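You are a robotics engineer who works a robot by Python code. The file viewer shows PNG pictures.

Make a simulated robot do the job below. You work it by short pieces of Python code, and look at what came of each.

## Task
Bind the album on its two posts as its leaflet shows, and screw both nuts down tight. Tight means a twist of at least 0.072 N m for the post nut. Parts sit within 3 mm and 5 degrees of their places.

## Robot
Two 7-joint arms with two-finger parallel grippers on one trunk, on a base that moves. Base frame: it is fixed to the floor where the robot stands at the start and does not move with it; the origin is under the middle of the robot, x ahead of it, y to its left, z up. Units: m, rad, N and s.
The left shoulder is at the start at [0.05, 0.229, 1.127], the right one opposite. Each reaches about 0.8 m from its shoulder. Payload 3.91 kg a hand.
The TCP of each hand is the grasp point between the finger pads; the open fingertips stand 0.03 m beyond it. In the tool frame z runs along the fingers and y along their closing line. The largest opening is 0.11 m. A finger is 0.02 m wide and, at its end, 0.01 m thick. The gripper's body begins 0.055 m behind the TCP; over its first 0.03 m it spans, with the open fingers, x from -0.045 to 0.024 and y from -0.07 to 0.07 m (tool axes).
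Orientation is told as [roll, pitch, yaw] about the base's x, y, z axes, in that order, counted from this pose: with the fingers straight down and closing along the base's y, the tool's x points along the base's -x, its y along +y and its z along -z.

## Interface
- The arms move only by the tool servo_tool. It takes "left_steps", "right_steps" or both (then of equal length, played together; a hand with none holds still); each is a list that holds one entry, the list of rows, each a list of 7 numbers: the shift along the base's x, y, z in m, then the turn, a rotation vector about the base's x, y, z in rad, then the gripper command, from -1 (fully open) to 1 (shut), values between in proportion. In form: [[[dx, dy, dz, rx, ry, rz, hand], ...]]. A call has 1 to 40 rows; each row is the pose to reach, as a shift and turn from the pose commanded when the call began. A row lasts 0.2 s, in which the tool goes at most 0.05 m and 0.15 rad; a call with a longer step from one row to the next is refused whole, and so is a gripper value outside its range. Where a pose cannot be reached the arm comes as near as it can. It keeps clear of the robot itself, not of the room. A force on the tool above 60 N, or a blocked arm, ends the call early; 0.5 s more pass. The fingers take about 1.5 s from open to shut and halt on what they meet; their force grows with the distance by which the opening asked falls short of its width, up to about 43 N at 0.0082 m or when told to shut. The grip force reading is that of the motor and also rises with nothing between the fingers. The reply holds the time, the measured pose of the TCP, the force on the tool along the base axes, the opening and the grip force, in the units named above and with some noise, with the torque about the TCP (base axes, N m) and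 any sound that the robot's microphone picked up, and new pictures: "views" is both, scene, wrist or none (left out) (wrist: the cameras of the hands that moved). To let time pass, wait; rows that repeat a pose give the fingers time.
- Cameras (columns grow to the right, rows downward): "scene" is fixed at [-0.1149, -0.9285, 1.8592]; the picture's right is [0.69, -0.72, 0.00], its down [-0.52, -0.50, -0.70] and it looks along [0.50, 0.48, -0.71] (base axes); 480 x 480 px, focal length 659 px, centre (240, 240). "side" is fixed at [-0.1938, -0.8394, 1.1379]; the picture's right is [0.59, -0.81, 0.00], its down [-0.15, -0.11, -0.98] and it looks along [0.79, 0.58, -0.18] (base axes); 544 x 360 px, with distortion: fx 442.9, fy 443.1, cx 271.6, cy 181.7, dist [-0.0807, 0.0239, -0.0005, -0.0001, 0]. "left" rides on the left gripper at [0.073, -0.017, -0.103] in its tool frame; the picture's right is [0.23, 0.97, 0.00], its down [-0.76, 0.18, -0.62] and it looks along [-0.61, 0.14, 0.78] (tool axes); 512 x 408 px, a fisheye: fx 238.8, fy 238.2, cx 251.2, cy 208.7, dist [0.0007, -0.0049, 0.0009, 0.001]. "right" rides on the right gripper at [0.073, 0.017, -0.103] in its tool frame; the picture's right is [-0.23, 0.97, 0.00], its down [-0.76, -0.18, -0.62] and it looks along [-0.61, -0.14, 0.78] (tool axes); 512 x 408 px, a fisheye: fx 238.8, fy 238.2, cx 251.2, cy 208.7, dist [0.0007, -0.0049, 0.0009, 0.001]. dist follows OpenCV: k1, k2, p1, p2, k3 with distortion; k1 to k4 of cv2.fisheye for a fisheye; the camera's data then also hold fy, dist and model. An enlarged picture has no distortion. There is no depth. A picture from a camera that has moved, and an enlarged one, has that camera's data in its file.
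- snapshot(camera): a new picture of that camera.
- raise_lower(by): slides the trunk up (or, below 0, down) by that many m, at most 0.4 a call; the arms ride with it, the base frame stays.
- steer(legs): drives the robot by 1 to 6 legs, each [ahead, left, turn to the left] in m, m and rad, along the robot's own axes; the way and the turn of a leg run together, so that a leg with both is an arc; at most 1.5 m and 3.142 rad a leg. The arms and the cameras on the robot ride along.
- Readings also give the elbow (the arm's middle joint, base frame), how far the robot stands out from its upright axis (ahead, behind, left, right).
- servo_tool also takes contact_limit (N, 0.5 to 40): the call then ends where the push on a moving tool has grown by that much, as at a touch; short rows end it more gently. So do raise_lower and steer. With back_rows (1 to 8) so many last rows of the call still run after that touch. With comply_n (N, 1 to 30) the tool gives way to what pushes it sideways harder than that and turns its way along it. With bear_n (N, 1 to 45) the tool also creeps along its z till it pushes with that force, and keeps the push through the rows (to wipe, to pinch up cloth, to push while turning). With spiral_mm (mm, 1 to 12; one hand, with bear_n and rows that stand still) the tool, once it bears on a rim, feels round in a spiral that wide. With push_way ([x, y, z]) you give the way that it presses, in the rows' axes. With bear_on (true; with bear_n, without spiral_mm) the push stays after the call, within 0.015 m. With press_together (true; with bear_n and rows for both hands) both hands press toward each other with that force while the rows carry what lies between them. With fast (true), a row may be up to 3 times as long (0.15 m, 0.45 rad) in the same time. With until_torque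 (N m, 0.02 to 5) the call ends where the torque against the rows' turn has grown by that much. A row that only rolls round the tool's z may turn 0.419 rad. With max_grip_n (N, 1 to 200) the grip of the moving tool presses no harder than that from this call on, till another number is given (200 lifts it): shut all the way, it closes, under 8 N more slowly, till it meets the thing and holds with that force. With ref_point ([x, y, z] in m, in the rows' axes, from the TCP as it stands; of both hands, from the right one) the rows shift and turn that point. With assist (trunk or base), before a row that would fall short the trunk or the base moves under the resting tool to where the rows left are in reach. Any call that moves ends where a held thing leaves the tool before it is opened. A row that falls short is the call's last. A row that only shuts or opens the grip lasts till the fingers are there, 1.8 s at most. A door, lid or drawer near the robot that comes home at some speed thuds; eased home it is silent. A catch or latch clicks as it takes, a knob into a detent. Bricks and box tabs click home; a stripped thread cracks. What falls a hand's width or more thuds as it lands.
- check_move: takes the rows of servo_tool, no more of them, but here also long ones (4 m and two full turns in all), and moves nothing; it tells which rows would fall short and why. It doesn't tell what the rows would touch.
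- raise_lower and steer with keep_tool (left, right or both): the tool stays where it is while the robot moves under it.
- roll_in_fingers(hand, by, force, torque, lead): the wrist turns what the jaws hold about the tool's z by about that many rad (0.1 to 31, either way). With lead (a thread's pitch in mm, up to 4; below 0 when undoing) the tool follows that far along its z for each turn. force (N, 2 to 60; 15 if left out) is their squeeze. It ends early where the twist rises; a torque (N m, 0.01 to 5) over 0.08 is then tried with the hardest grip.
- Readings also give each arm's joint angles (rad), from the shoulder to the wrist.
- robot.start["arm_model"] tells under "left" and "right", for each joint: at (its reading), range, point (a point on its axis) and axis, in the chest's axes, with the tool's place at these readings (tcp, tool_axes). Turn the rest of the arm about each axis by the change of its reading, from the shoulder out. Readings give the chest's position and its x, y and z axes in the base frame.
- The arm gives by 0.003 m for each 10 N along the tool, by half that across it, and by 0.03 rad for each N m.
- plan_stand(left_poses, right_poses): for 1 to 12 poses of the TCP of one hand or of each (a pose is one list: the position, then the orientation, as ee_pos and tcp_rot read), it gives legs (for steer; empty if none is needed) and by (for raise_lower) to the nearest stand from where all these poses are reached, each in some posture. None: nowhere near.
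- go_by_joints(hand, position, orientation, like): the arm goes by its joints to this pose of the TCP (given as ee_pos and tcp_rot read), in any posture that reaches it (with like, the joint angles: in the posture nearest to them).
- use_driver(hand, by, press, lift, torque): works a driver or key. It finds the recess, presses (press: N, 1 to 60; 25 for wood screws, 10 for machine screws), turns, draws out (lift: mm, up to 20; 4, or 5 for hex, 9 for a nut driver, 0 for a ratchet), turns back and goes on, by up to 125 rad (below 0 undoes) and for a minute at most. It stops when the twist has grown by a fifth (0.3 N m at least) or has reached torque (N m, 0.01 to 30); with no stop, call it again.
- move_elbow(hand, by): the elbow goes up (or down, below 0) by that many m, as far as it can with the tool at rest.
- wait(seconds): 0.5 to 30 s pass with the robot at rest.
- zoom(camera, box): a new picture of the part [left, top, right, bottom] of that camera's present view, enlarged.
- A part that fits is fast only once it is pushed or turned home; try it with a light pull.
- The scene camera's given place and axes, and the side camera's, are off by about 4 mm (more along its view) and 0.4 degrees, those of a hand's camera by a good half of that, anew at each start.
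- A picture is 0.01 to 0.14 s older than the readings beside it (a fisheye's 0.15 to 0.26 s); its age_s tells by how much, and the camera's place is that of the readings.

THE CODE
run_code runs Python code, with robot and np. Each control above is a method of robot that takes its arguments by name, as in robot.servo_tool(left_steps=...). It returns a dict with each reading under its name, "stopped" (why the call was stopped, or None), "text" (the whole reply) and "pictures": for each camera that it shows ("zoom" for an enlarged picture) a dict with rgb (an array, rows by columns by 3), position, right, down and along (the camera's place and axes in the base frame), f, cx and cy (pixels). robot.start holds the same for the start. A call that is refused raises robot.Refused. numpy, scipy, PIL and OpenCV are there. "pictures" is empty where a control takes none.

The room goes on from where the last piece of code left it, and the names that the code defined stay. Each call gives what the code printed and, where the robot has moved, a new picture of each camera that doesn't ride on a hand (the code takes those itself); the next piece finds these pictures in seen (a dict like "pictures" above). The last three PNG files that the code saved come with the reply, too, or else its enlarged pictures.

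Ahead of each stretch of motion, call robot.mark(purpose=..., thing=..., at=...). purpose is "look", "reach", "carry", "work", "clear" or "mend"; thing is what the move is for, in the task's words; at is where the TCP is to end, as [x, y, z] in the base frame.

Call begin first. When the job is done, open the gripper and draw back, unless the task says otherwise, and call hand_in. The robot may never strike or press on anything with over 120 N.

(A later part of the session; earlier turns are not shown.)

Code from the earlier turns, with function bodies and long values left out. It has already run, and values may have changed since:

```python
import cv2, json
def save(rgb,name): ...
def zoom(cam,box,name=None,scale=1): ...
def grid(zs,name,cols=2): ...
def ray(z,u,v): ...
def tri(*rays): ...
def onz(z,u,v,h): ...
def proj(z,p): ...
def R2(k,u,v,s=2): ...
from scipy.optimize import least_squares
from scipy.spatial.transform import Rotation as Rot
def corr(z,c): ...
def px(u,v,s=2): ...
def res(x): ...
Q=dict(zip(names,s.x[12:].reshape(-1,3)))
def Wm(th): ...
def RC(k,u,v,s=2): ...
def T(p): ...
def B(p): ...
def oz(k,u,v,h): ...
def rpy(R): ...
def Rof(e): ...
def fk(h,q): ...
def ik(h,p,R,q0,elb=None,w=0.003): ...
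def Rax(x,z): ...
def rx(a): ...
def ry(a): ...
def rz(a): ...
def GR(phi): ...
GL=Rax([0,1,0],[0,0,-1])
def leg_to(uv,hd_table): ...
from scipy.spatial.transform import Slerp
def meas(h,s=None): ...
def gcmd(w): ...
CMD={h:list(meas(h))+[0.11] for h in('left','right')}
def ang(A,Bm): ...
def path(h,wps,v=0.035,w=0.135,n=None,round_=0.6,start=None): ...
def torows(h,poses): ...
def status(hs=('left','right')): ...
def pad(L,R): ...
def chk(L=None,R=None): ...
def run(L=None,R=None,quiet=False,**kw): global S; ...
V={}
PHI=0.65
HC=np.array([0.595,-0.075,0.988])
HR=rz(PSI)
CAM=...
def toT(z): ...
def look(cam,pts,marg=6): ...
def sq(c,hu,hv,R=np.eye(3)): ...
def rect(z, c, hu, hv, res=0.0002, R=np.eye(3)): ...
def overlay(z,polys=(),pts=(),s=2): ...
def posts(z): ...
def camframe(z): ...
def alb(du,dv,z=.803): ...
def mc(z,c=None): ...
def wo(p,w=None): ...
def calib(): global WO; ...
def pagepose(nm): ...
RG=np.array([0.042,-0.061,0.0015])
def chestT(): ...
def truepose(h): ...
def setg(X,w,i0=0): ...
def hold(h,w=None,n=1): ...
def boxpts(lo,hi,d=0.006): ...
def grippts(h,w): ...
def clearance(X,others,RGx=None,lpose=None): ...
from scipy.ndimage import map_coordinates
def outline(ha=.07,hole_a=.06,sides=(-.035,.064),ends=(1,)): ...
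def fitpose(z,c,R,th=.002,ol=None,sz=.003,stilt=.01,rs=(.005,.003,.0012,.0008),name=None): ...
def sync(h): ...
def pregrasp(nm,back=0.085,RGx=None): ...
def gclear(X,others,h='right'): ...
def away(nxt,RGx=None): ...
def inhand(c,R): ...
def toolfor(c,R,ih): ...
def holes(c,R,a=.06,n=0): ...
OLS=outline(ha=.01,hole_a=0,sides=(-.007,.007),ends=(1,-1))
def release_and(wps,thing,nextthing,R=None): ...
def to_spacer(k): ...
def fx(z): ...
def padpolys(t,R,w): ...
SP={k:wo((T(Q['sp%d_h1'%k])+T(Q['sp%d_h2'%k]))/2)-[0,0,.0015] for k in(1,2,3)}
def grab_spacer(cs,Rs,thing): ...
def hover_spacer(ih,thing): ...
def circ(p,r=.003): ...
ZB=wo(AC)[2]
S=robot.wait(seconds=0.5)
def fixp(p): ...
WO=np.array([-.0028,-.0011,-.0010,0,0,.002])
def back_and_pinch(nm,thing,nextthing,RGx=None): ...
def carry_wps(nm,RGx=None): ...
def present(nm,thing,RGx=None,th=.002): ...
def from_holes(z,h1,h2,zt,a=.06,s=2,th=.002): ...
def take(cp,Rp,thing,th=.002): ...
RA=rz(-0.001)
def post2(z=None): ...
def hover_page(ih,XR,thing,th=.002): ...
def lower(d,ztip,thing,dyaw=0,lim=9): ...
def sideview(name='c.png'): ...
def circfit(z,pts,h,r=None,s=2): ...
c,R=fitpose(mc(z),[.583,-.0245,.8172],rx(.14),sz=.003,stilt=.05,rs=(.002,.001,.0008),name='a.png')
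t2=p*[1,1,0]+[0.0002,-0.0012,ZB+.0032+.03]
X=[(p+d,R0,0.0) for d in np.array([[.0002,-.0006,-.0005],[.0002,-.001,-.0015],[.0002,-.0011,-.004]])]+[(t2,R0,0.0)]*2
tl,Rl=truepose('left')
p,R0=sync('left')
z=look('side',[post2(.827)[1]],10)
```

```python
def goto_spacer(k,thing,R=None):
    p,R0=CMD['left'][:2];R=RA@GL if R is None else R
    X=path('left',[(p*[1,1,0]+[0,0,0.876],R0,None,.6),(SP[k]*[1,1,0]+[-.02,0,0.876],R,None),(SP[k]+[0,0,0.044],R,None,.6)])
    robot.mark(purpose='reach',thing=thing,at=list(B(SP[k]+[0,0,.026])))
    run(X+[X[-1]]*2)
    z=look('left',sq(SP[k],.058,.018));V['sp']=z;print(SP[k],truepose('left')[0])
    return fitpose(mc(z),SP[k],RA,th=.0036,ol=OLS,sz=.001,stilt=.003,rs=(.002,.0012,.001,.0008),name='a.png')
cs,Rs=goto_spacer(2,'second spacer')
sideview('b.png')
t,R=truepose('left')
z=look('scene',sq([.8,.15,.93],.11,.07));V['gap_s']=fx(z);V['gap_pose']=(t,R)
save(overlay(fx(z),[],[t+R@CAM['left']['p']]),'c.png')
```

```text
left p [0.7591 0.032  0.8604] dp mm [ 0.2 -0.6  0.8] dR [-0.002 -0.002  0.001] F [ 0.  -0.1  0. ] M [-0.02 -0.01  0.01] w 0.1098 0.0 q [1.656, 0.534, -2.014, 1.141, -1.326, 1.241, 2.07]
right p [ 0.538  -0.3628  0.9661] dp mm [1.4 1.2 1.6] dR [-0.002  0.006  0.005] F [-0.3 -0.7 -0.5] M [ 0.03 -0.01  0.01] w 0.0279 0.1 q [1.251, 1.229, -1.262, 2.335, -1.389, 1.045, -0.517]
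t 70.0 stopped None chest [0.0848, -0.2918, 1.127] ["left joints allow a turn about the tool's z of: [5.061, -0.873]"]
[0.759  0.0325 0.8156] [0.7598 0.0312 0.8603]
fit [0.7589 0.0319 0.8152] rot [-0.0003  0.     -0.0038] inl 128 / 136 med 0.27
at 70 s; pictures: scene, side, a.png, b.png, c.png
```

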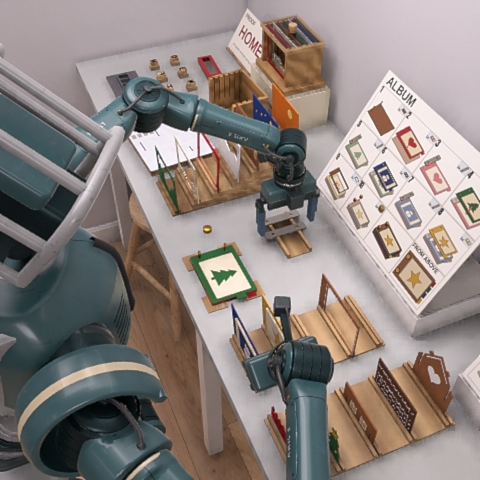

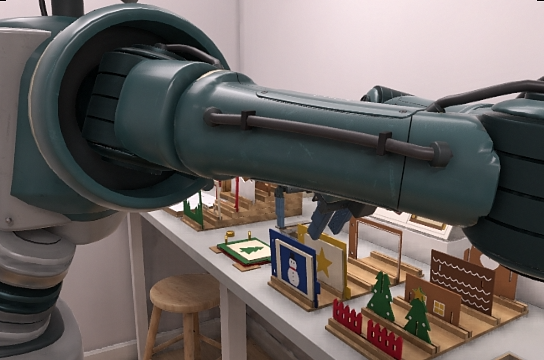

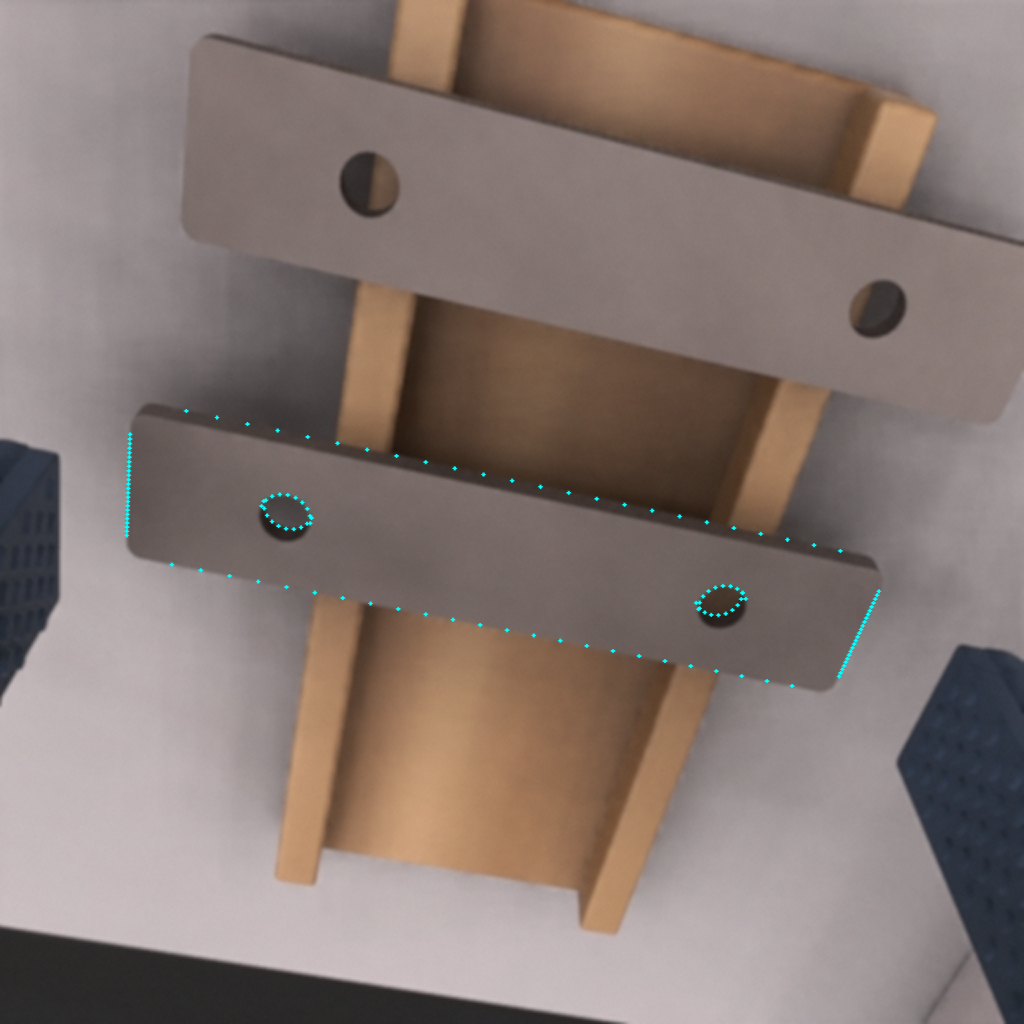

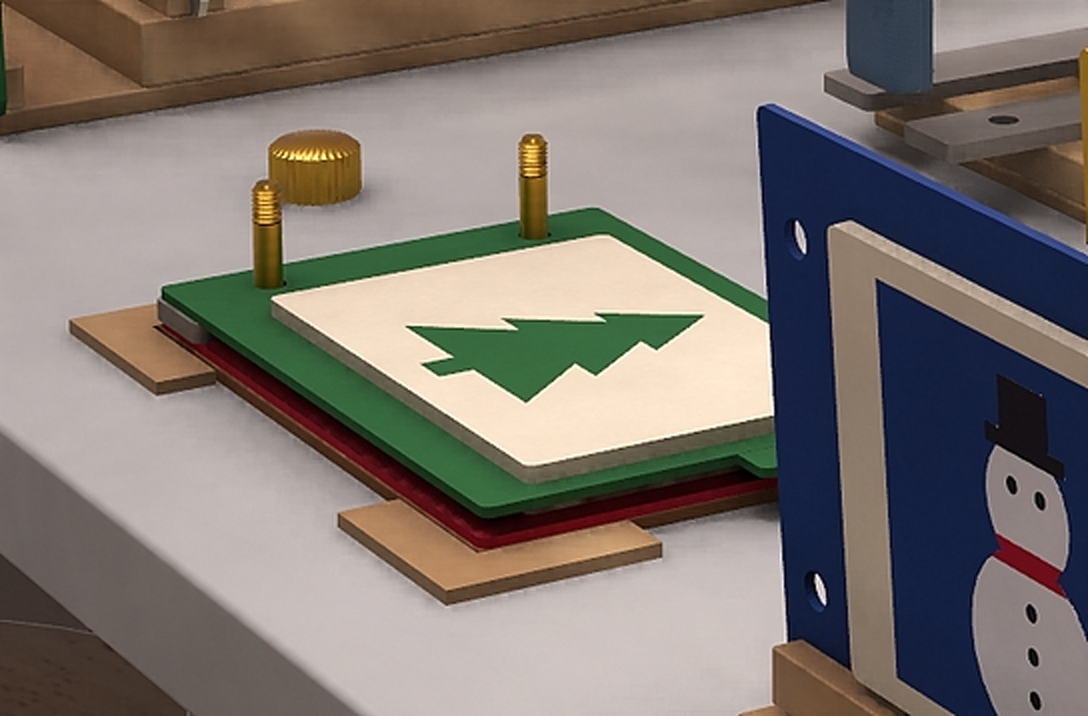

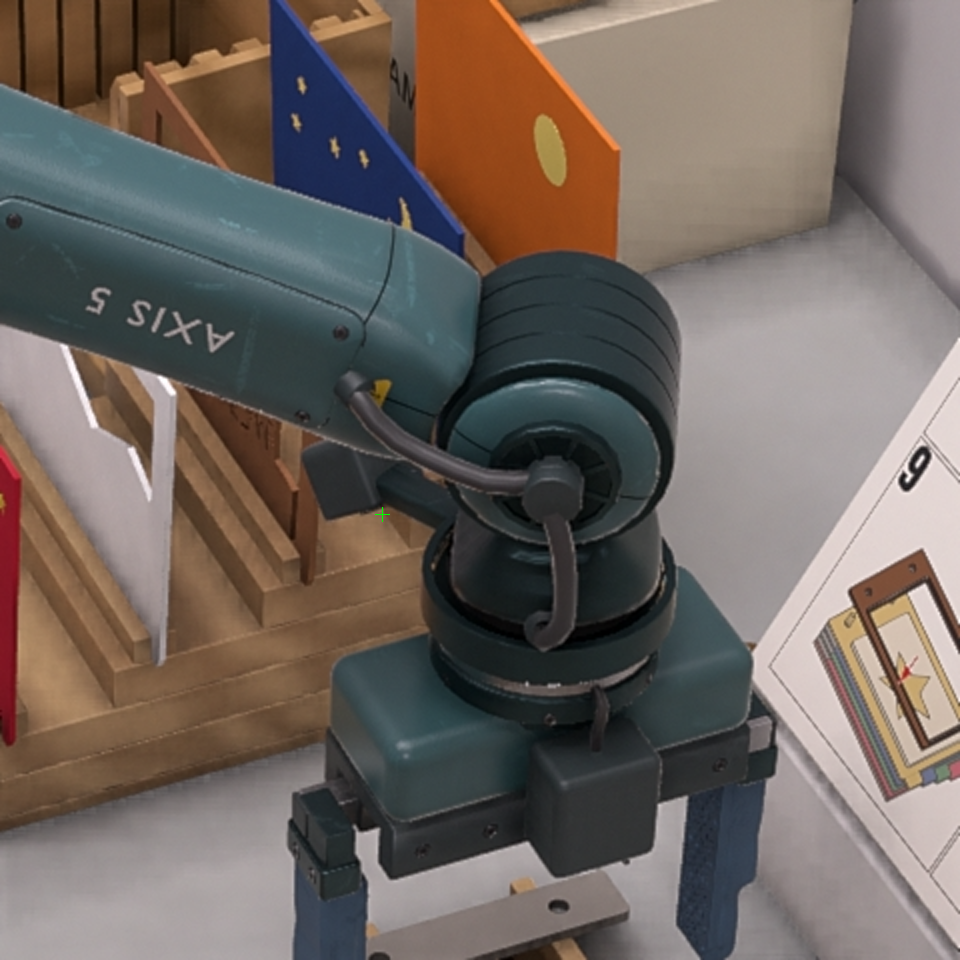

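```python
PM=np.array([0.5836,0.0338,0.832]);TS=.0036
def grab_spacer(cs,Rs,thing):
    sync('left');Rs=rz(Rot.from_matrix(Rs).as_rotvec()[2]);tg=cs+[0,0,0.0262]
    robot.mark(purpose='reach',thing=thing,at=list(B(tg)))
    run(path('left',[(tg,Rs@GL,None)],v=0.012)+[(tg,Rs@GL,0.11),(tg,Rs@GL,0.0)],max_grip_n=25)
    ih=inhand(cs,Rs);print('in hand',ih[0]);return (ih[0]*[1,0,1],GL.T)
def hover_spacer(ih,thing,ztop,first=None):
    p,R0=CMD['left'][:2]
    th_,Rh=toolfor(PM+[0,0,.0035+TS/2],RA,ih)
    X=path('left',(first or [(p*[1,1,0]+[0,0,.868],R0,None,.6)])+[(th_*[1,1,0]+[0.08,0,.877],Rh,None),(th_*[1,1,0]+[0,0,.877],Rh,None),(th_,Rh,None,.3)])
    robot.mark(purpose='carry',thing=thing,at=list(B(th_)))
    run(X+[X[-1]]*2)
    tl,Rl=truepose('left');print('off',(tl-th_)*1e3,Rot.from_matrix(Rl@GL.T).as_rotvec())
    c=tl+Rl@ih[0];R=Rl@ih[1]
    z=look('left',sq(c,.058,.018));V['hs']=z
    c,R=fitpose(mc(z),c,R,th=TS,ol=OLS,sz=.002,stilt=.003,rs=(.0016,.001,.0008))
    print('holes-posts mm',(holes(c,R,0)-post2())*1e3,'in hand',inhand(c,R)[0])
    zs=[look('left',sq(p,.008,.008),2) for p in post2(.825)];V['hsa'],V['hsb']=zs
    grid([{'rgb':overlay(mc(z),[circ(p) for zz in(ztop,.8235) for p in post2(zz)],holes(c,R,0,TS/2),1)} for z in zs],'a.png')
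    V['fs']=fx(look('scene',sq(PM,.045,.015)));V['fd']=fx(look('side',sq(PM,.045,.015)))
    save(overlay(V['fs']),'b.png');save(overlay(V['fd']),'c.png')
    return c,R
ih=grab_spacer(cs,Rs,'second spacer')
assert 0.097<S['left_grip_width']<0.101
cs,Rs=hover_spacer(ih,'second spacer',ZB+.0076)
```

```text
left p [0.7573 0.0324 0.8426] dp mm [-1.5  0.5  1.2] dR [ 0.001 -0.002  0.002] F [ 0.1  0.1 -0.9] M [0.   0.   0.02] w 0.0996 23.9 q [1.621, 0.527, -2.019, 1.126, -1.339, 1.21, 2.065]
right p [ 0.538  -0.3628  0.9661] dp mm [1.4 1.2 1.6] dR [-0.002  0.006  0.005] F [ 0.4  0.2 -0.4] M [-0.    0.01 -0.02] w 0.0279 0.0 q [1.251, 1.229, -1.262, 2.335, -1.389, 1.045, -0.517]
t 72.0 stopped None chest [0.0848, -0.2918, 1.127] ["left joints allow a turn about the tool's z of: [5.061, -0.873]"]
in hand [-0.0005 -0.0001  0.026 ]
left p [0.5813 0.0346 0.8651] dp mm [-2.3  0.3  1.8] dR [-0.005  0.003 -0.001] F [-0.1 -0.8 -0.4] M [-0.01 -0.    0.  ] w 0.0996 23.8 q [1.834, 0.965, -2.142, 2.005, -1.576, 1.187, 2.513]
right p [ 0.538  -0.3628  0.9662] dp mm [1.4 1.2 1.7] dR [-0.002  0.006  0.005] F [-1.   0.5  0. ] M [ 0.    0.   -0.01] w 0.0279 0.1 q [1.251, 1.229, -1.262, 2.335, -1.389, 1.045, -0.517]
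t 74.5 stopped None chest [0.0848, -0.2918, 1.127] ["left joints allow a turn about the tool's z of: [5.411, -0.349]"]
off [ 0.9656  1.2612 -0.1398] [-0.0014  0.0036 -0.0027]
fit [0.5842 0.0358 0.8376] rot [-0.0019  0.004  -0.0062] inl 110 / 136 med 0.45
holes-posts mm [[0.5819 2.1107 5.6843]
 [0.5803 1.8012 5.4443]] in hand [ 0.0002 -0.0003  0.0256]
at 75 s; pictures: scene, side, a.png, b.png, c.png
```

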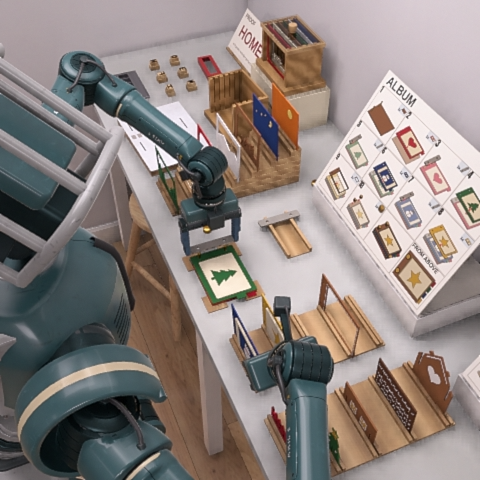

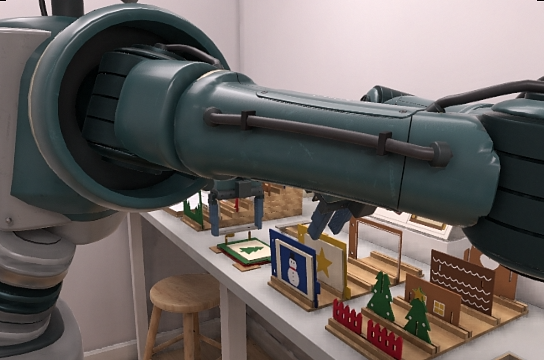

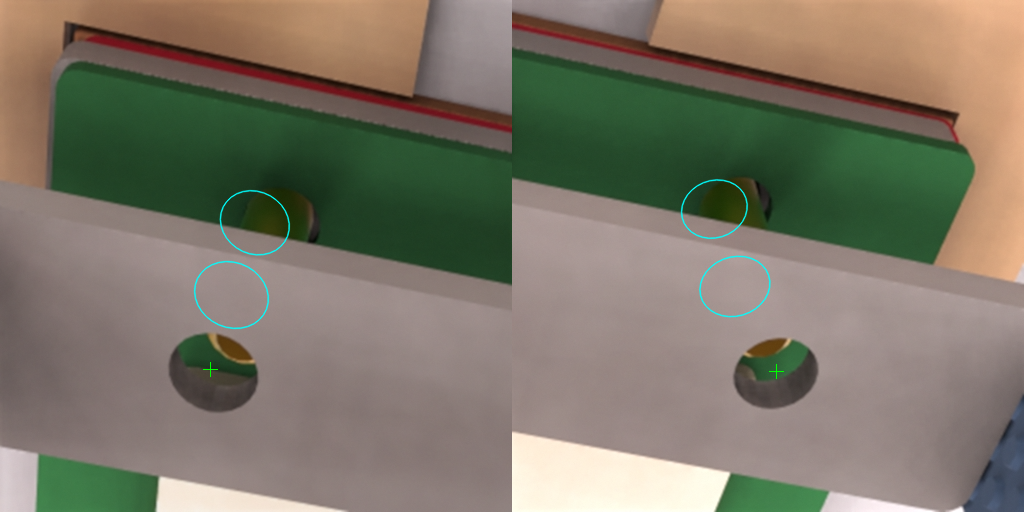

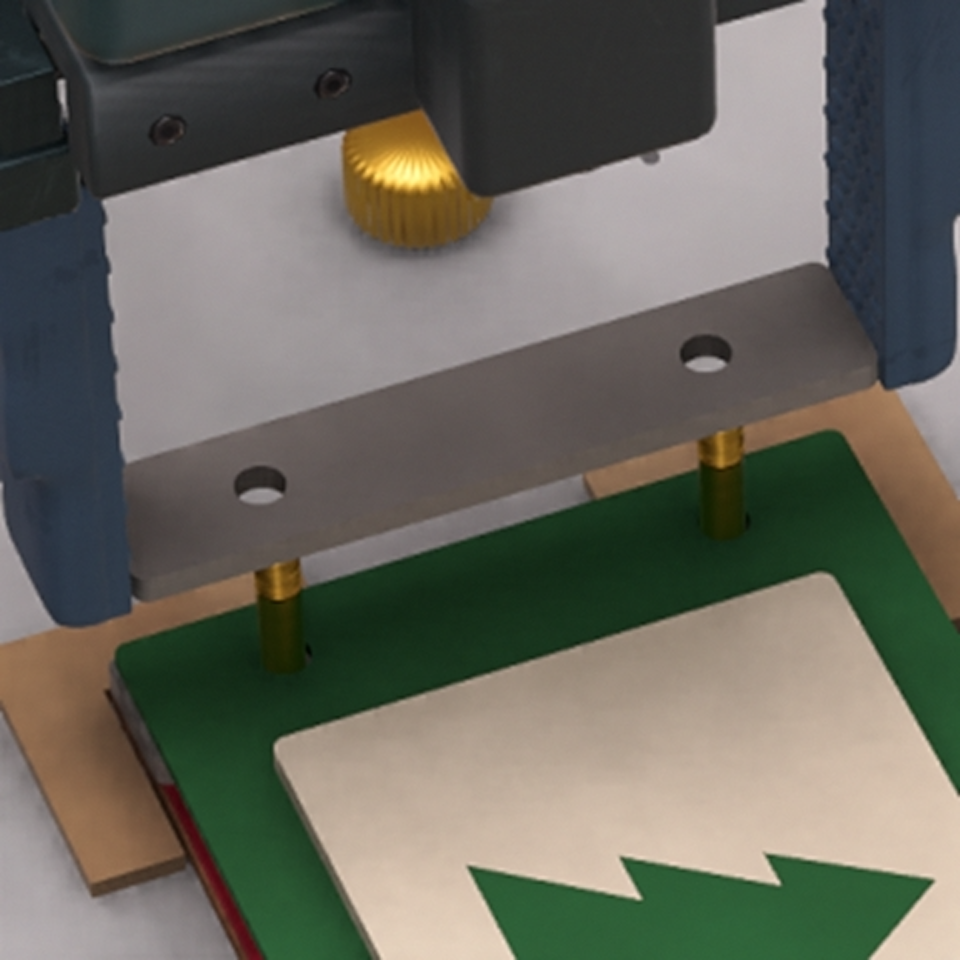

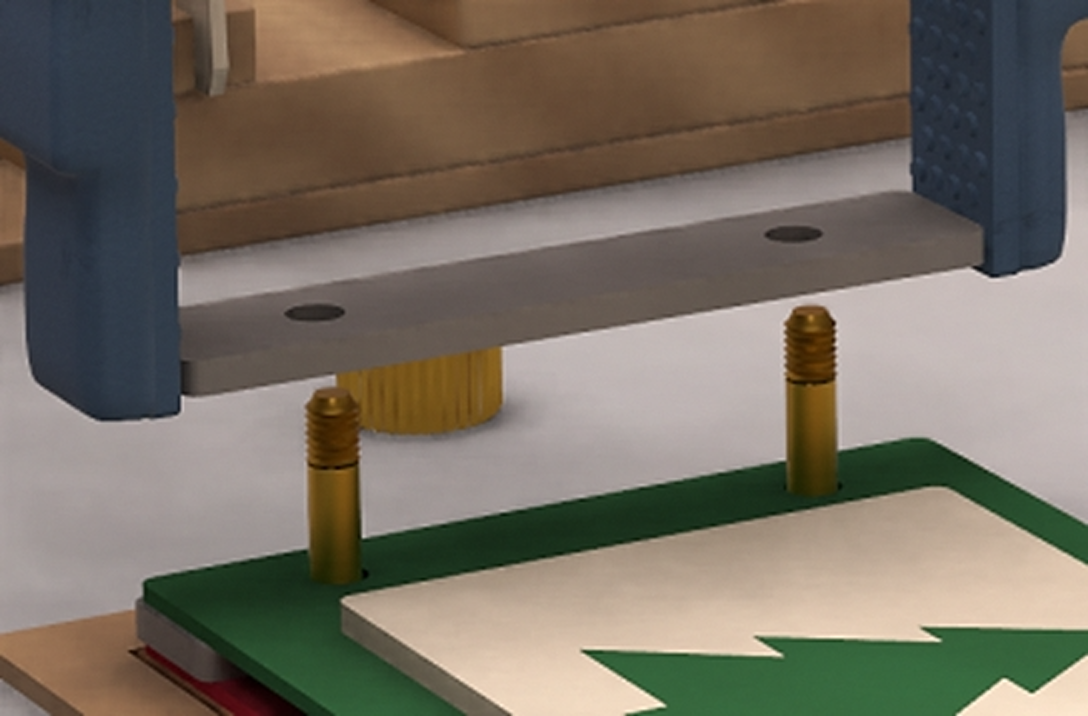

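```python
def tri2(a,b): return tri(ray(V['fs'],*px(*a)),ray(V['fd'],*px(*b)))
h1=tri2((259.5,485),(315,312.5));h2=tri2((706,353),(793,233));p1=tri2((279.5,584),(333.5,461));p2=tri2((721,452),(811,376.5))
print(h1,h2,p1,p2);print('fixed: post-hole',(p1[0]-h1[0])*1e3,(p2[0]-h2[0])*1e3)
for k,hc,rim in(('hsa',(213.5,372),[(213,335),(222,351),(238,359),(251,359)]),('hsb',(263.5,372.5),[(236,352),(248,356),(264,351),(275,340)])):
    z=mc(V[k]);h=onz(z,*px(*hc,1),cs[2]+TS/2);c=circfit(z,rim,cs[2]+TS/2-.0085,.00185,1);print('wrist: post-hole',(c[:2]-h[:2])*1e3)
```

```text
(array([0.5524, 0.0359, 0.8405]), array([0., 0.])) (array([0.6124, 0.0359, 0.8403]), array([0.0001, 0.0001])) (array([0.5535, 0.0343, 0.8235]), array([0.0001, 0.0001])) (array([0.6135, 0.0341, 0.8235]), array([0., 0.]))
fixed: post-hole [  1.1902  -1.5624 -16.9639] [  1.0783  -1.7772 -16.7651]
wrist: post-hole [ 0.7726 -1.6123]
wrist: post-hole [ 1.0752 -1.8825]
at 75 s; pictures: none, as the robot has not moved
```

```python
ZS=0.8235
def slide(d,zb,zend,thing,dyaw=0,lim=12,amp=.0008):
    """d: trim in mm; zb: height of the part's underside now; zend: where it is to end"""
    p,R0=CMD['left'][:2];R1=rz(dyaw)@R0;o=p+[d[0]*1e-3,d[1]*1e-3,-zb]
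    seq=[(0,0,zb-.001),(0,0,min(zb-.002,.833)),(0,0,.8305),(0,0,.8275),(0,0,.8245),(amp,0,.8232),(-amp,0,.8226),(0,amp,.8220),(0,-amp,.8214),(0,0,.8205)]
    seq=[s for s in seq if s[2]<zb and s[2]>zend]
    n=max(1,int(np.ceil((seq[-1][2]-zend)/.004)));seq+=[(0,0,z) for z in np.linspace(seq[-1][2],zend,n+1)[1:]]
    X=[(o+s,R1,0.0) for s in np.array(seq)]
    z0=S['left_ee_pos'][2]
    robot.mark(purpose='carry',thing=thing,at=list(B(X[-1][0])))
    run(X,contact_limit=lim)
    print('went down',z0-S['left_ee_pos'][2],'of',zb-zend,truepose('left')[0])
    grid([look('left',sq(p,.008,.008),2) for p in post2(.82)],'b.png');sideview()
slide((0.6,-1.7),.8368,.8135,'second spacer',-.003)
```

```text
left p [0.5848 0.0334 0.852 ] dp mm [0. 0. 0.] dR [0. 0. 0.] F [ 0.2 -0.2  2.1] M [-0.02 -0.02 -0.02] w 0.0996 24.6 q [1.798, 0.948, -2.143, 1.991, -1.606, 1.164, 2.529]
right p [ 0.5379 -0.3629  0.9663] dp mm [1.3 1.2 1.8] dR [-0.002  0.006  0.005] F [-0.6  0.1  0.3] M [ 0.02 -0.    0.  ] w 0.0279 0.1 q [1.251, 1.229, -1.262, 2.335, -1.389, 1.045, -0.517]
t 77.4 stopped stopped in row 12 (left hand): the force on the tool changed by as much as was asked; the commanded pose now lies on the row's line, as far along as the tool got chest [0.0848, -0.2918, 1.1268] ["left joints allow a turn about the tool's z of: [5.411, -0.349]", "stopped in row 12 (left hand): the force on the tool changed by as much as was asked; the commanded pose now lies on the row's line, as far along as the tool got"]
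went down 0.0131 of 0.023299999999999987 [0.5846 0.0334 0.8507]
at 77 s; pictures: scene, side, b.png, c.png
```

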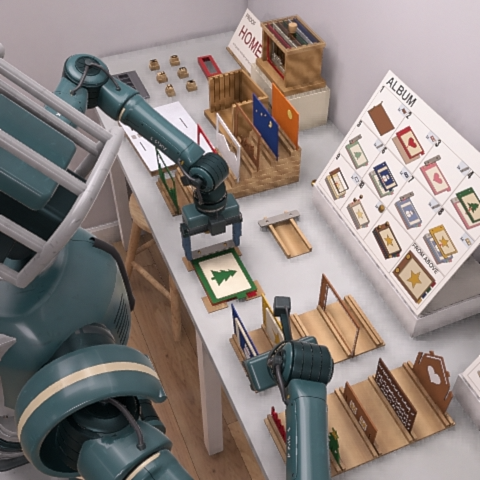

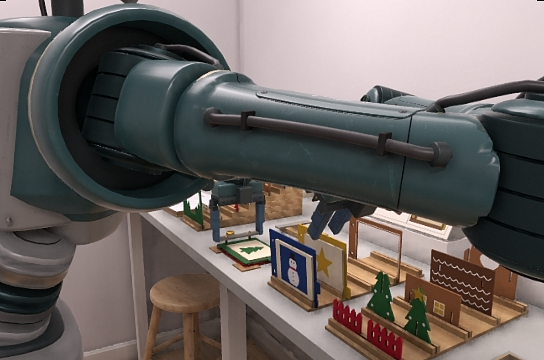

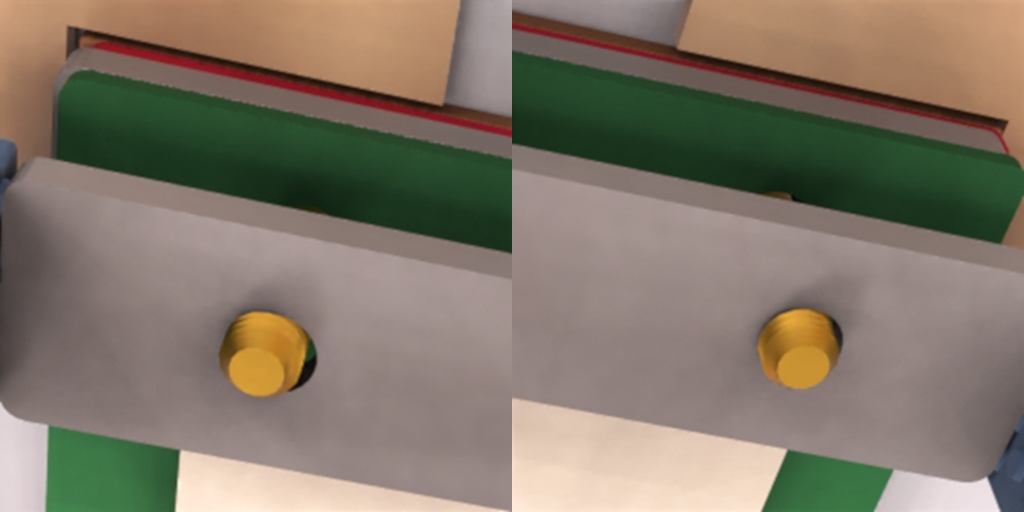

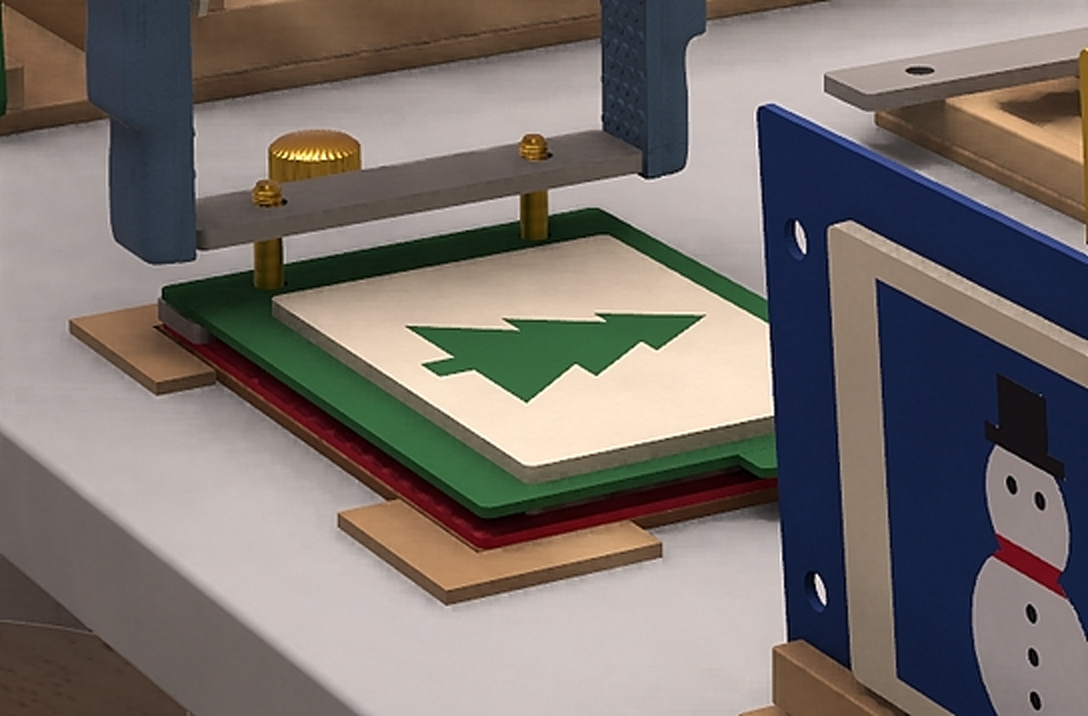

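```python
def ease_on(d,drop,lim=10):
    p,R0=CMD['left'][:2];t1=p+[d[0]*1e-3,d[1]*1e-3,-0.0003];n=int(np.ceil(drop/.0035))
    X=[(t1-[0,0,drop*i/n],R0,0.0) for i in range(0,n+1)]
    z0=S['left_ee_pos'][2]
    run(X,contact_limit=lim,comply_n=2)
    print('went down',z0-S['left_ee_pos'][2],'of',drop,truepose('left')[0])
    grid([look('left',sq(p,.008,.008),2) for p in post2(.82)],'b.png');sideview()
ease_on((-0.9,0.35),.0098)
```

```text
left p [0.5822 0.0328 0.8518] dp mm [0. 0. 0.] dR [0. 0. 0.] F [ 1.2  1.2 -0.2] M [0.06 0.02 0.  ] w 0.0996 24.8 q [1.796, 0.951, -2.14, 1.997, -1.609, 1.168, 2.534]
right p [ 0.5379 -0.3628  0.966 ] dp mm [1.3 1.3 1.5] dR [-0.002  0.006  0.005] F [ 0.3 -0.4 -0.4] M [-0.02  0.01 -0.02] w 0.0279 0.0 q [1.251, 1.229, -1.262, 2.335, -1.389, 1.045, -0.517]
t 78.5 stopped stopped in row 4 (left hand): the force on the tool changed by as much as was asked; the commanded pose now lies on the row's line, as far along as the tool got chest [0.0848, -0.2917, 1.1267] ["left joints allow a turn about the tool's z of: [5.411, -0.349]", "stopped in row 4 (left hand): the force on the tool changed by as much as was asked; the commanded pose now lies on the row's line, as far along as the tool got"]
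went down 0.00019999999999997797 of 0.0098 [0.5821 0.0332 0.8513]
at 79 s; pictures: scene, side, b.png, c.png
```

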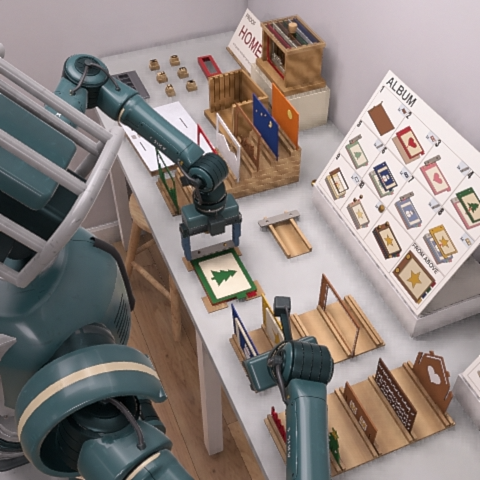

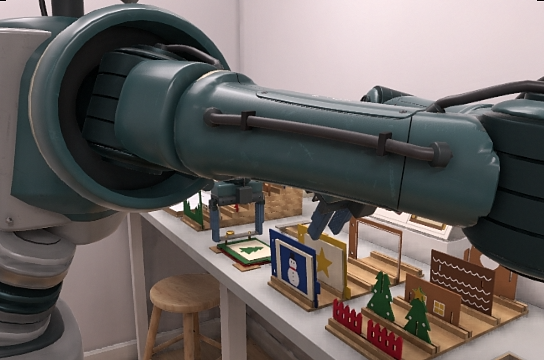

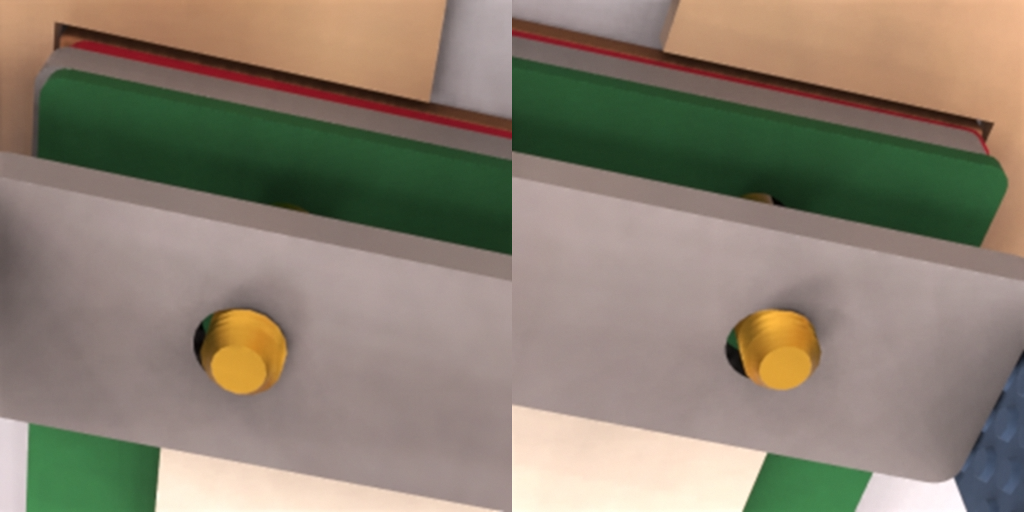

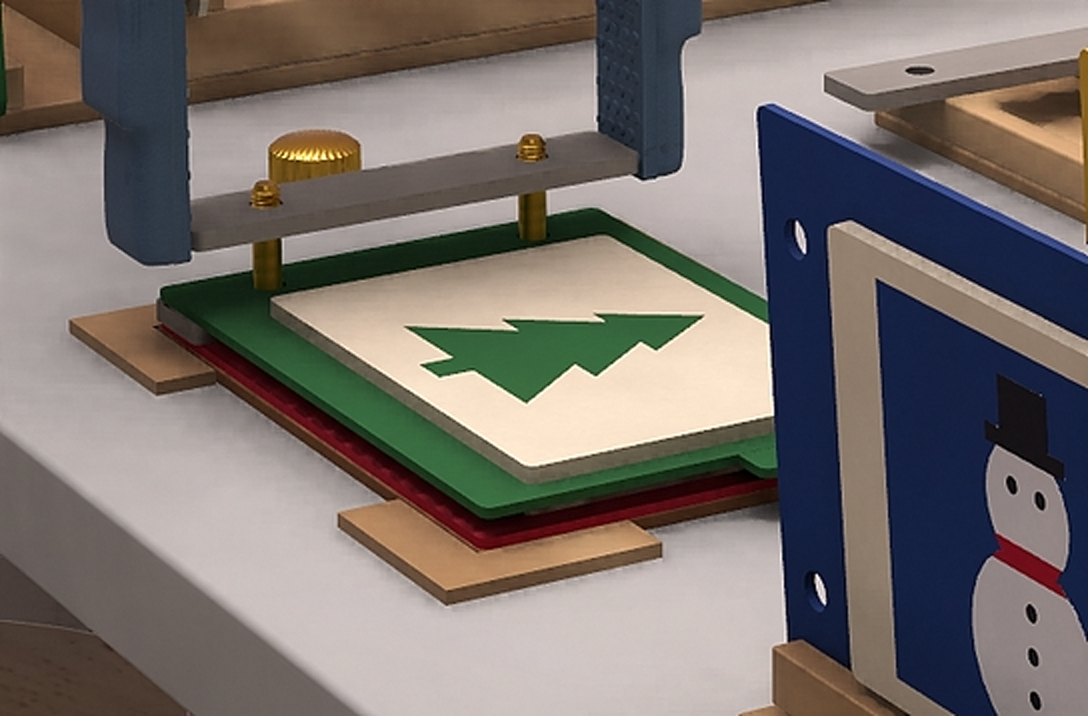

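```python
def posttop(z,guess):
    # centre of the flat tip of a post, by a ring search on the picture's gradient
    g=cv2.GaussianBlur(z['rgb'].astype(np.float32),(0,0),1.0);best=None
    tt=np.linspace(0,2*np.pi,40,endpoint=False);d=np.stack([np.cos(tt),np.sin(tt),0*tt],1)
    G=np.stack(np.meshgrid(np.arange(-.003,.003,.00005),np.arange(-.003,.003,.00005),[0],indexing='ij'),-1).reshape(-1,1,3)+guess
    def smp(r):
        uv=proj(z,G+d*r);return np.stack([map_coordinates(g[...,k],[uv[...,1],uv[...,0]],order=1) for k in range(3)],-1)
    sc=np.sqrt(np.linalg.norm(smp(.00168)-smp(.00195),axis=-1)).mean(1)
    return G[sc.argmax(),0]
def rel_spacer(ih):
    tl,Rl=truepose('left');c=tl+Rl@ih[0];R=Rl@ih[1]
    z=look('left',sq(c,.058,.018))
    c,R=fitpose(mc(z),c,R,th=TS,ol=OLS,sz=.001,stilt=.003,rs=(.0016,.001,.0008))
    return c,R
def rel(c,R,a,th,zb):
    hs=holes(c,R,a,-th/2);zs=[mc(look('left',sq(p,.008,.008),2)) for p in hs]
    pt=np.array([posttop(z,h+[0,0,.832-zb]) for z,h in zip(zs,hs)])
    print('post-hole mm',((pt-hs)*1e3)[:,:2])
    grid([{'rgb':overlay(z,[circ(p,.0018),circ(h+R[:,2]*th,.0033)],[],1)} for z,p,h in zip(zs,pt,hs)],'a.png')
    return ((pt-hs)*1e3)[:,:2]
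c,R=rel_spacer(ih);o=rel(c,R,0,TS,.8236)
```

```text
fit [0.5819 0.0333 0.8256] rot [-0.0016  0.0004 -0.0073] inl 110 / 136 med 0.41
post-hole mm [[ 0.65  0.7 ]
 [-3.    1.7 ]]
at 79 s; pictures: a.png
```

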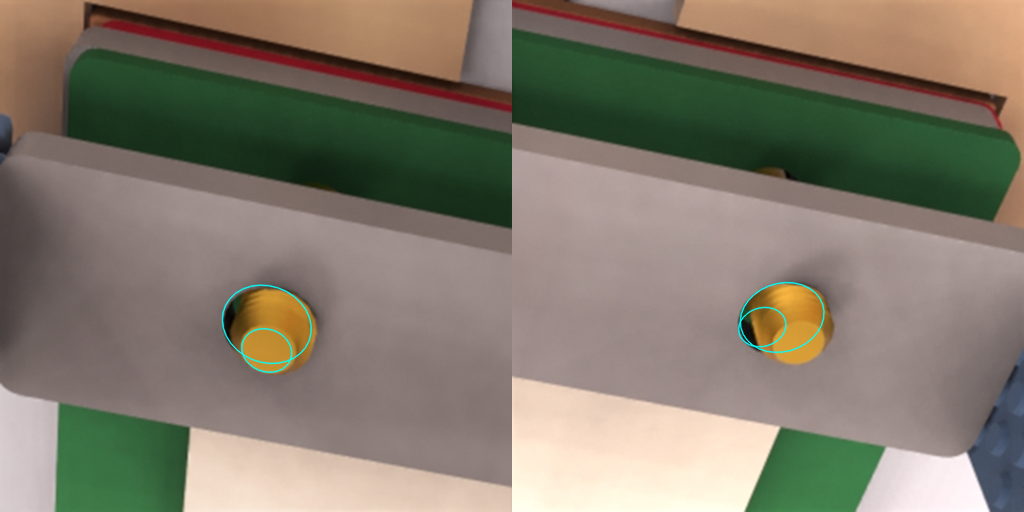

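```python
def sweep(d,n=5,f=3,extra=1):
    p,R0=CMD['left'][:2];z0=S['left_ee_pos'][2]
    X=[(p+np.array([d[0],d[1],0])*1e-3*min(1,i/n),R0,0.0) for i in range(1,n+1+extra)]
    run(X,bear_n=f);CMD['left'][0]=meas('left')[0]
    print('went down',z0-S['left_ee_pos'][2],truepose('left')[0])
    grid([look('left',sq(p,.008,.008),2) for p in post2(.82)],'b.png');sideview()
sweep((1.0,0.8))
```

```text
left p [0.5839 0.0331 0.8487] dp mm [ 0.7 -0.5 -3.1] dR [-0.002  0.    -0.   ] F [-0.  -1.2  0.4] M [ 0.03 -0.01  0.01] w 0.0996 24.2 q [1.785, 0.948, -2.14, 1.988, -1.613, 1.161, 2.531]
right p [ 0.538  -0.3628  0.9662] dp mm [1.5 1.2 1.7] dR [-0.002  0.006  0.005] F [-0.7  0.3 -0.3] M [ 0.   -0.01  0.02] w 0.0279 0.0 q [1.251, 1.229, -1.262, 2.335, -1.389, 1.045, -0.517]
t 80.1 stopped None chest [0.0849, -0.2918, 1.1269] ["left joints allow a turn about the tool's z of: [5.411, -0.349]"]
went down 0.0030999999999999917 [0.5848 0.0332 0.8476]
at 80 s; pictures: scene, side, b.png, c.png
```

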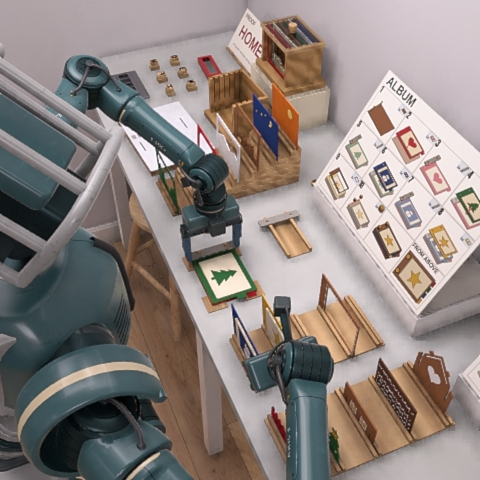

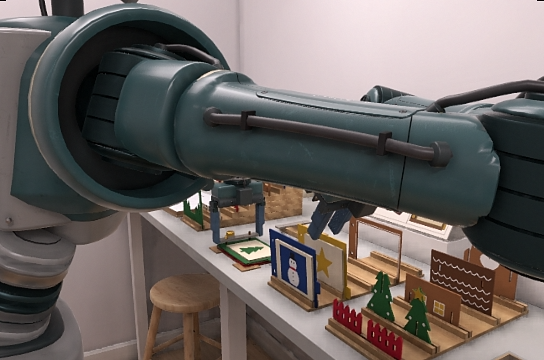

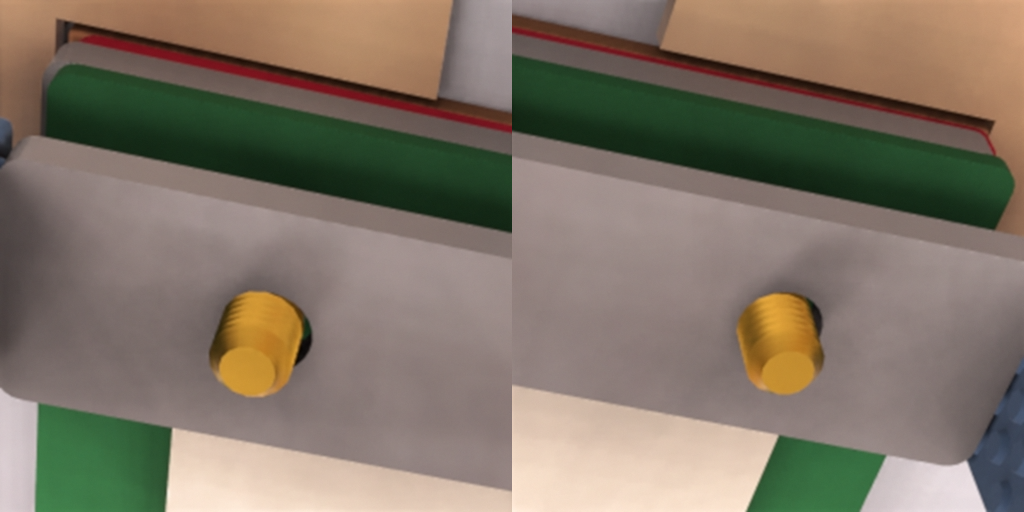

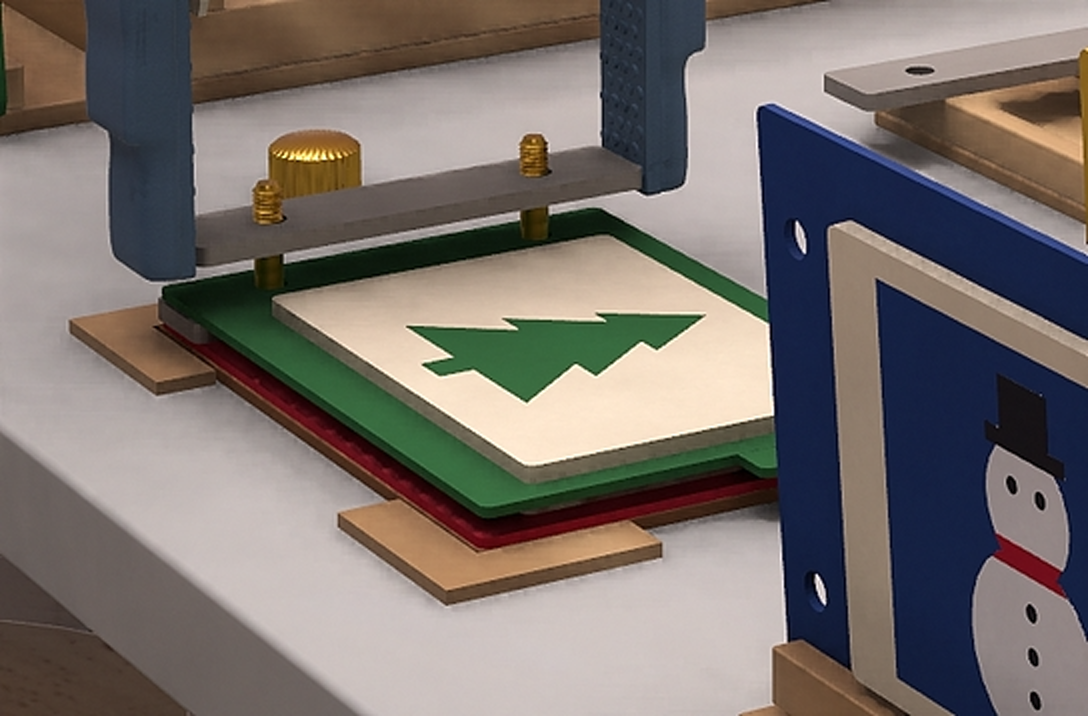

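```python
def finish_down(drop,lim=8):
    p,R0=CMD['left'][:2];n=int(np.ceil(drop/.0035));z0=S['left_ee_pos'][2]
    run([(p-[0,0,drop*i/n],R0,0.0) for i in range(1,n+1)],contact_limit=lim,comply_n=2)
    print('went down',z0-S['left_ee_pos'][2],'of',drop);return z0-S['left_ee_pos'][2]
dn=finish_down(.0065)
assert dn>.003
def pagepose(nm,free=False):
    lean=0.0 if nm=='br' else 0.06
    top=(T(Q[nm+'_tl'])+T(Q[nm+'_tr']))/2
    Rp=ry(-np.pi/2-lean);c=top-Rp@[.05,0,0]
    if free and nm!='br':
        piv=c-Rp@[.046,0,0];Rp=ry(-np.pi/2-.025);c=piv+Rp@[.046,0,0]
    return wo(c),Rot.from_rotvec(WO[3:]).as_matrix()@Rp
def pregrasp(nm,back=0.085,RGx=None):
    c,Rp=pagepose(nm,True);Rt=Rp@GR(PHI);pg=c+Rp@(RG if RGx is None else RGx)
    return pg-Rt[:,2]*back,pg,Rt
def carry_wps(nm,RGx=None):
    RGx=RG if RGx is None else RGx
    c,Rp=pagepose(nm,True)
    sl=Slerp([0,1],Rot.from_matrix([Rp,HR]));H2=HC+[.003,.001,-.001]
    up=c+[0,0,0.03]
    top=np.array([up[0],up[1]+0.005,0.98])
    mid=np.array([0.35*up[0]+0.65*HC[0],-0.175,0.992])
    pp=[(up,Rp,.45),(top,sl(0.06).as_matrix(),1),(mid,sl(0.85).as_matrix(),1),(0.5*(mid+H2)*[1,1,0]+[0,0,H2[2]],HR,1),(H2,HR,1)]
    return [(cc+RR@RGx,RR@GR(PHI),None,k) for cc,RR,k in pp]
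LG=np.array([0,0.036,0.0257])
WAIT=HC+[.004,.0015,-.001]+HR@LG+[0,0,0.03]
def back_and_pinch(nm,thing,nextthing,RGx=None):
    p,R0=sync('left')
    robot.mark(purpose='clear',thing=thing,at=list(B(p)))
    run([(p,R0,0.11)],quiet=True)
    XL=path('left',[(p*[1,1,0]+[0,0,0.88],R0,None,.6),(WAIT,HR@GL,None)])
    sync('right');pre,pg,Rt=pregrasp(nm,RGx=RGx)
    XR=path('right',[(pg,Rt,None)],n=len(XL))
    robot.mark(purpose='reach',thing=nextthing,at=list(B(pg)))
    run(XL,XR+[(pg,Rt,0.0)],max_grip_n=40)
    print('right off',(truepose('right')[0]-pg)*1e3)
    sideview()
    save(cv2.resize(robot.snapshot(camera='right')['pictures']['right']['rgb'],None,fx=1.5,fy=1.5),'b.png')
back_and_pinch('blue','second spacer','blue snowman page')
Y=path('right',carry_wps('blue'));print(clearance(Y,['yel','br']));t=chk(None,Y)
```

```text
left p [0.5837 0.0336 0.8416] dp mm [-0.2  0.6 -0.6] dR [-0.     0.    -0.003] F [ 0.  -0.3 -0.1] M [-0.03  0.03  0.02] w 0.0996 24.0 q [1.77, 0.942, -2.145, 1.979, -1.628, 1.147, 2.532]
right p [ 0.538  -0.3628  0.9662] dp mm [1.5 1.2 1.7] dR [-0.002  0.006  0.005] F [-0.4 -0.2 -0.5] M [0.   0.   0.03] w 0.0279 0.2 q [1.251, 1.229, -1.262, 2.335, -1.389, 1.045, -0.517]
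t 80.8 stopped None chest [0.0849, -0.2918, 1.1269] ["left joints allow a turn about the tool's z of: [5.411, -0.349]"]
went down 0.007099999999999995 of 0.0065
left p [ 0.6046 -0.0379  1.0427] dp mm [-1.5  0.4  0. ] dR [ 0.004 -0.003 -0.001] F [ 0.3 -1.6  0.4] M [-0.02  0.01 -0.02] w 0.11 0.0 q [2.087, 0.764, -1.873, 1.89, -1.206, 1.524, 2.381]
right p [ 0.5424 -0.3107  0.8983] dp mm [-1.2  1.9  1.2] dR [-0.002 -0.005 -0.004] F [ 1.6 -0.6  0.2] M [-0.04 -0.17 -0.06] w 0.005 43.0 q [1.131, 1.019, -1.381, 2.26, -1.672, 0.944, -0.374]
t 84.3 stopped None chest [0.085, -0.292, 1.1287] ["left joints allow a turn about the tool's z of: [5.411, -0.698]", "right joints allow a turn about the tool's z of: [3.316, -2.618]"]
right off [-0.8317  1.4053  0.515 ]
[[ 51  51  52  52  54  61  65  70  74  77  80  83  85  87  88  87  84  81  82  85]
 [ 36  39  42  49  73  92  91  88  85  83  82  80  74  67  60  52  42  33  30  29]
 [177 172 162 149 142 128 120 115 110 106 102  93  83  74  65  49  28  22  22  22]
 [212 209 204 198 196 193 188 183 179 177 177 179 179 172 165 153 130 101  80  70]]
check: 20 every row is in reach
at 84 s; pictures: scene, side, c.png, b.png
```

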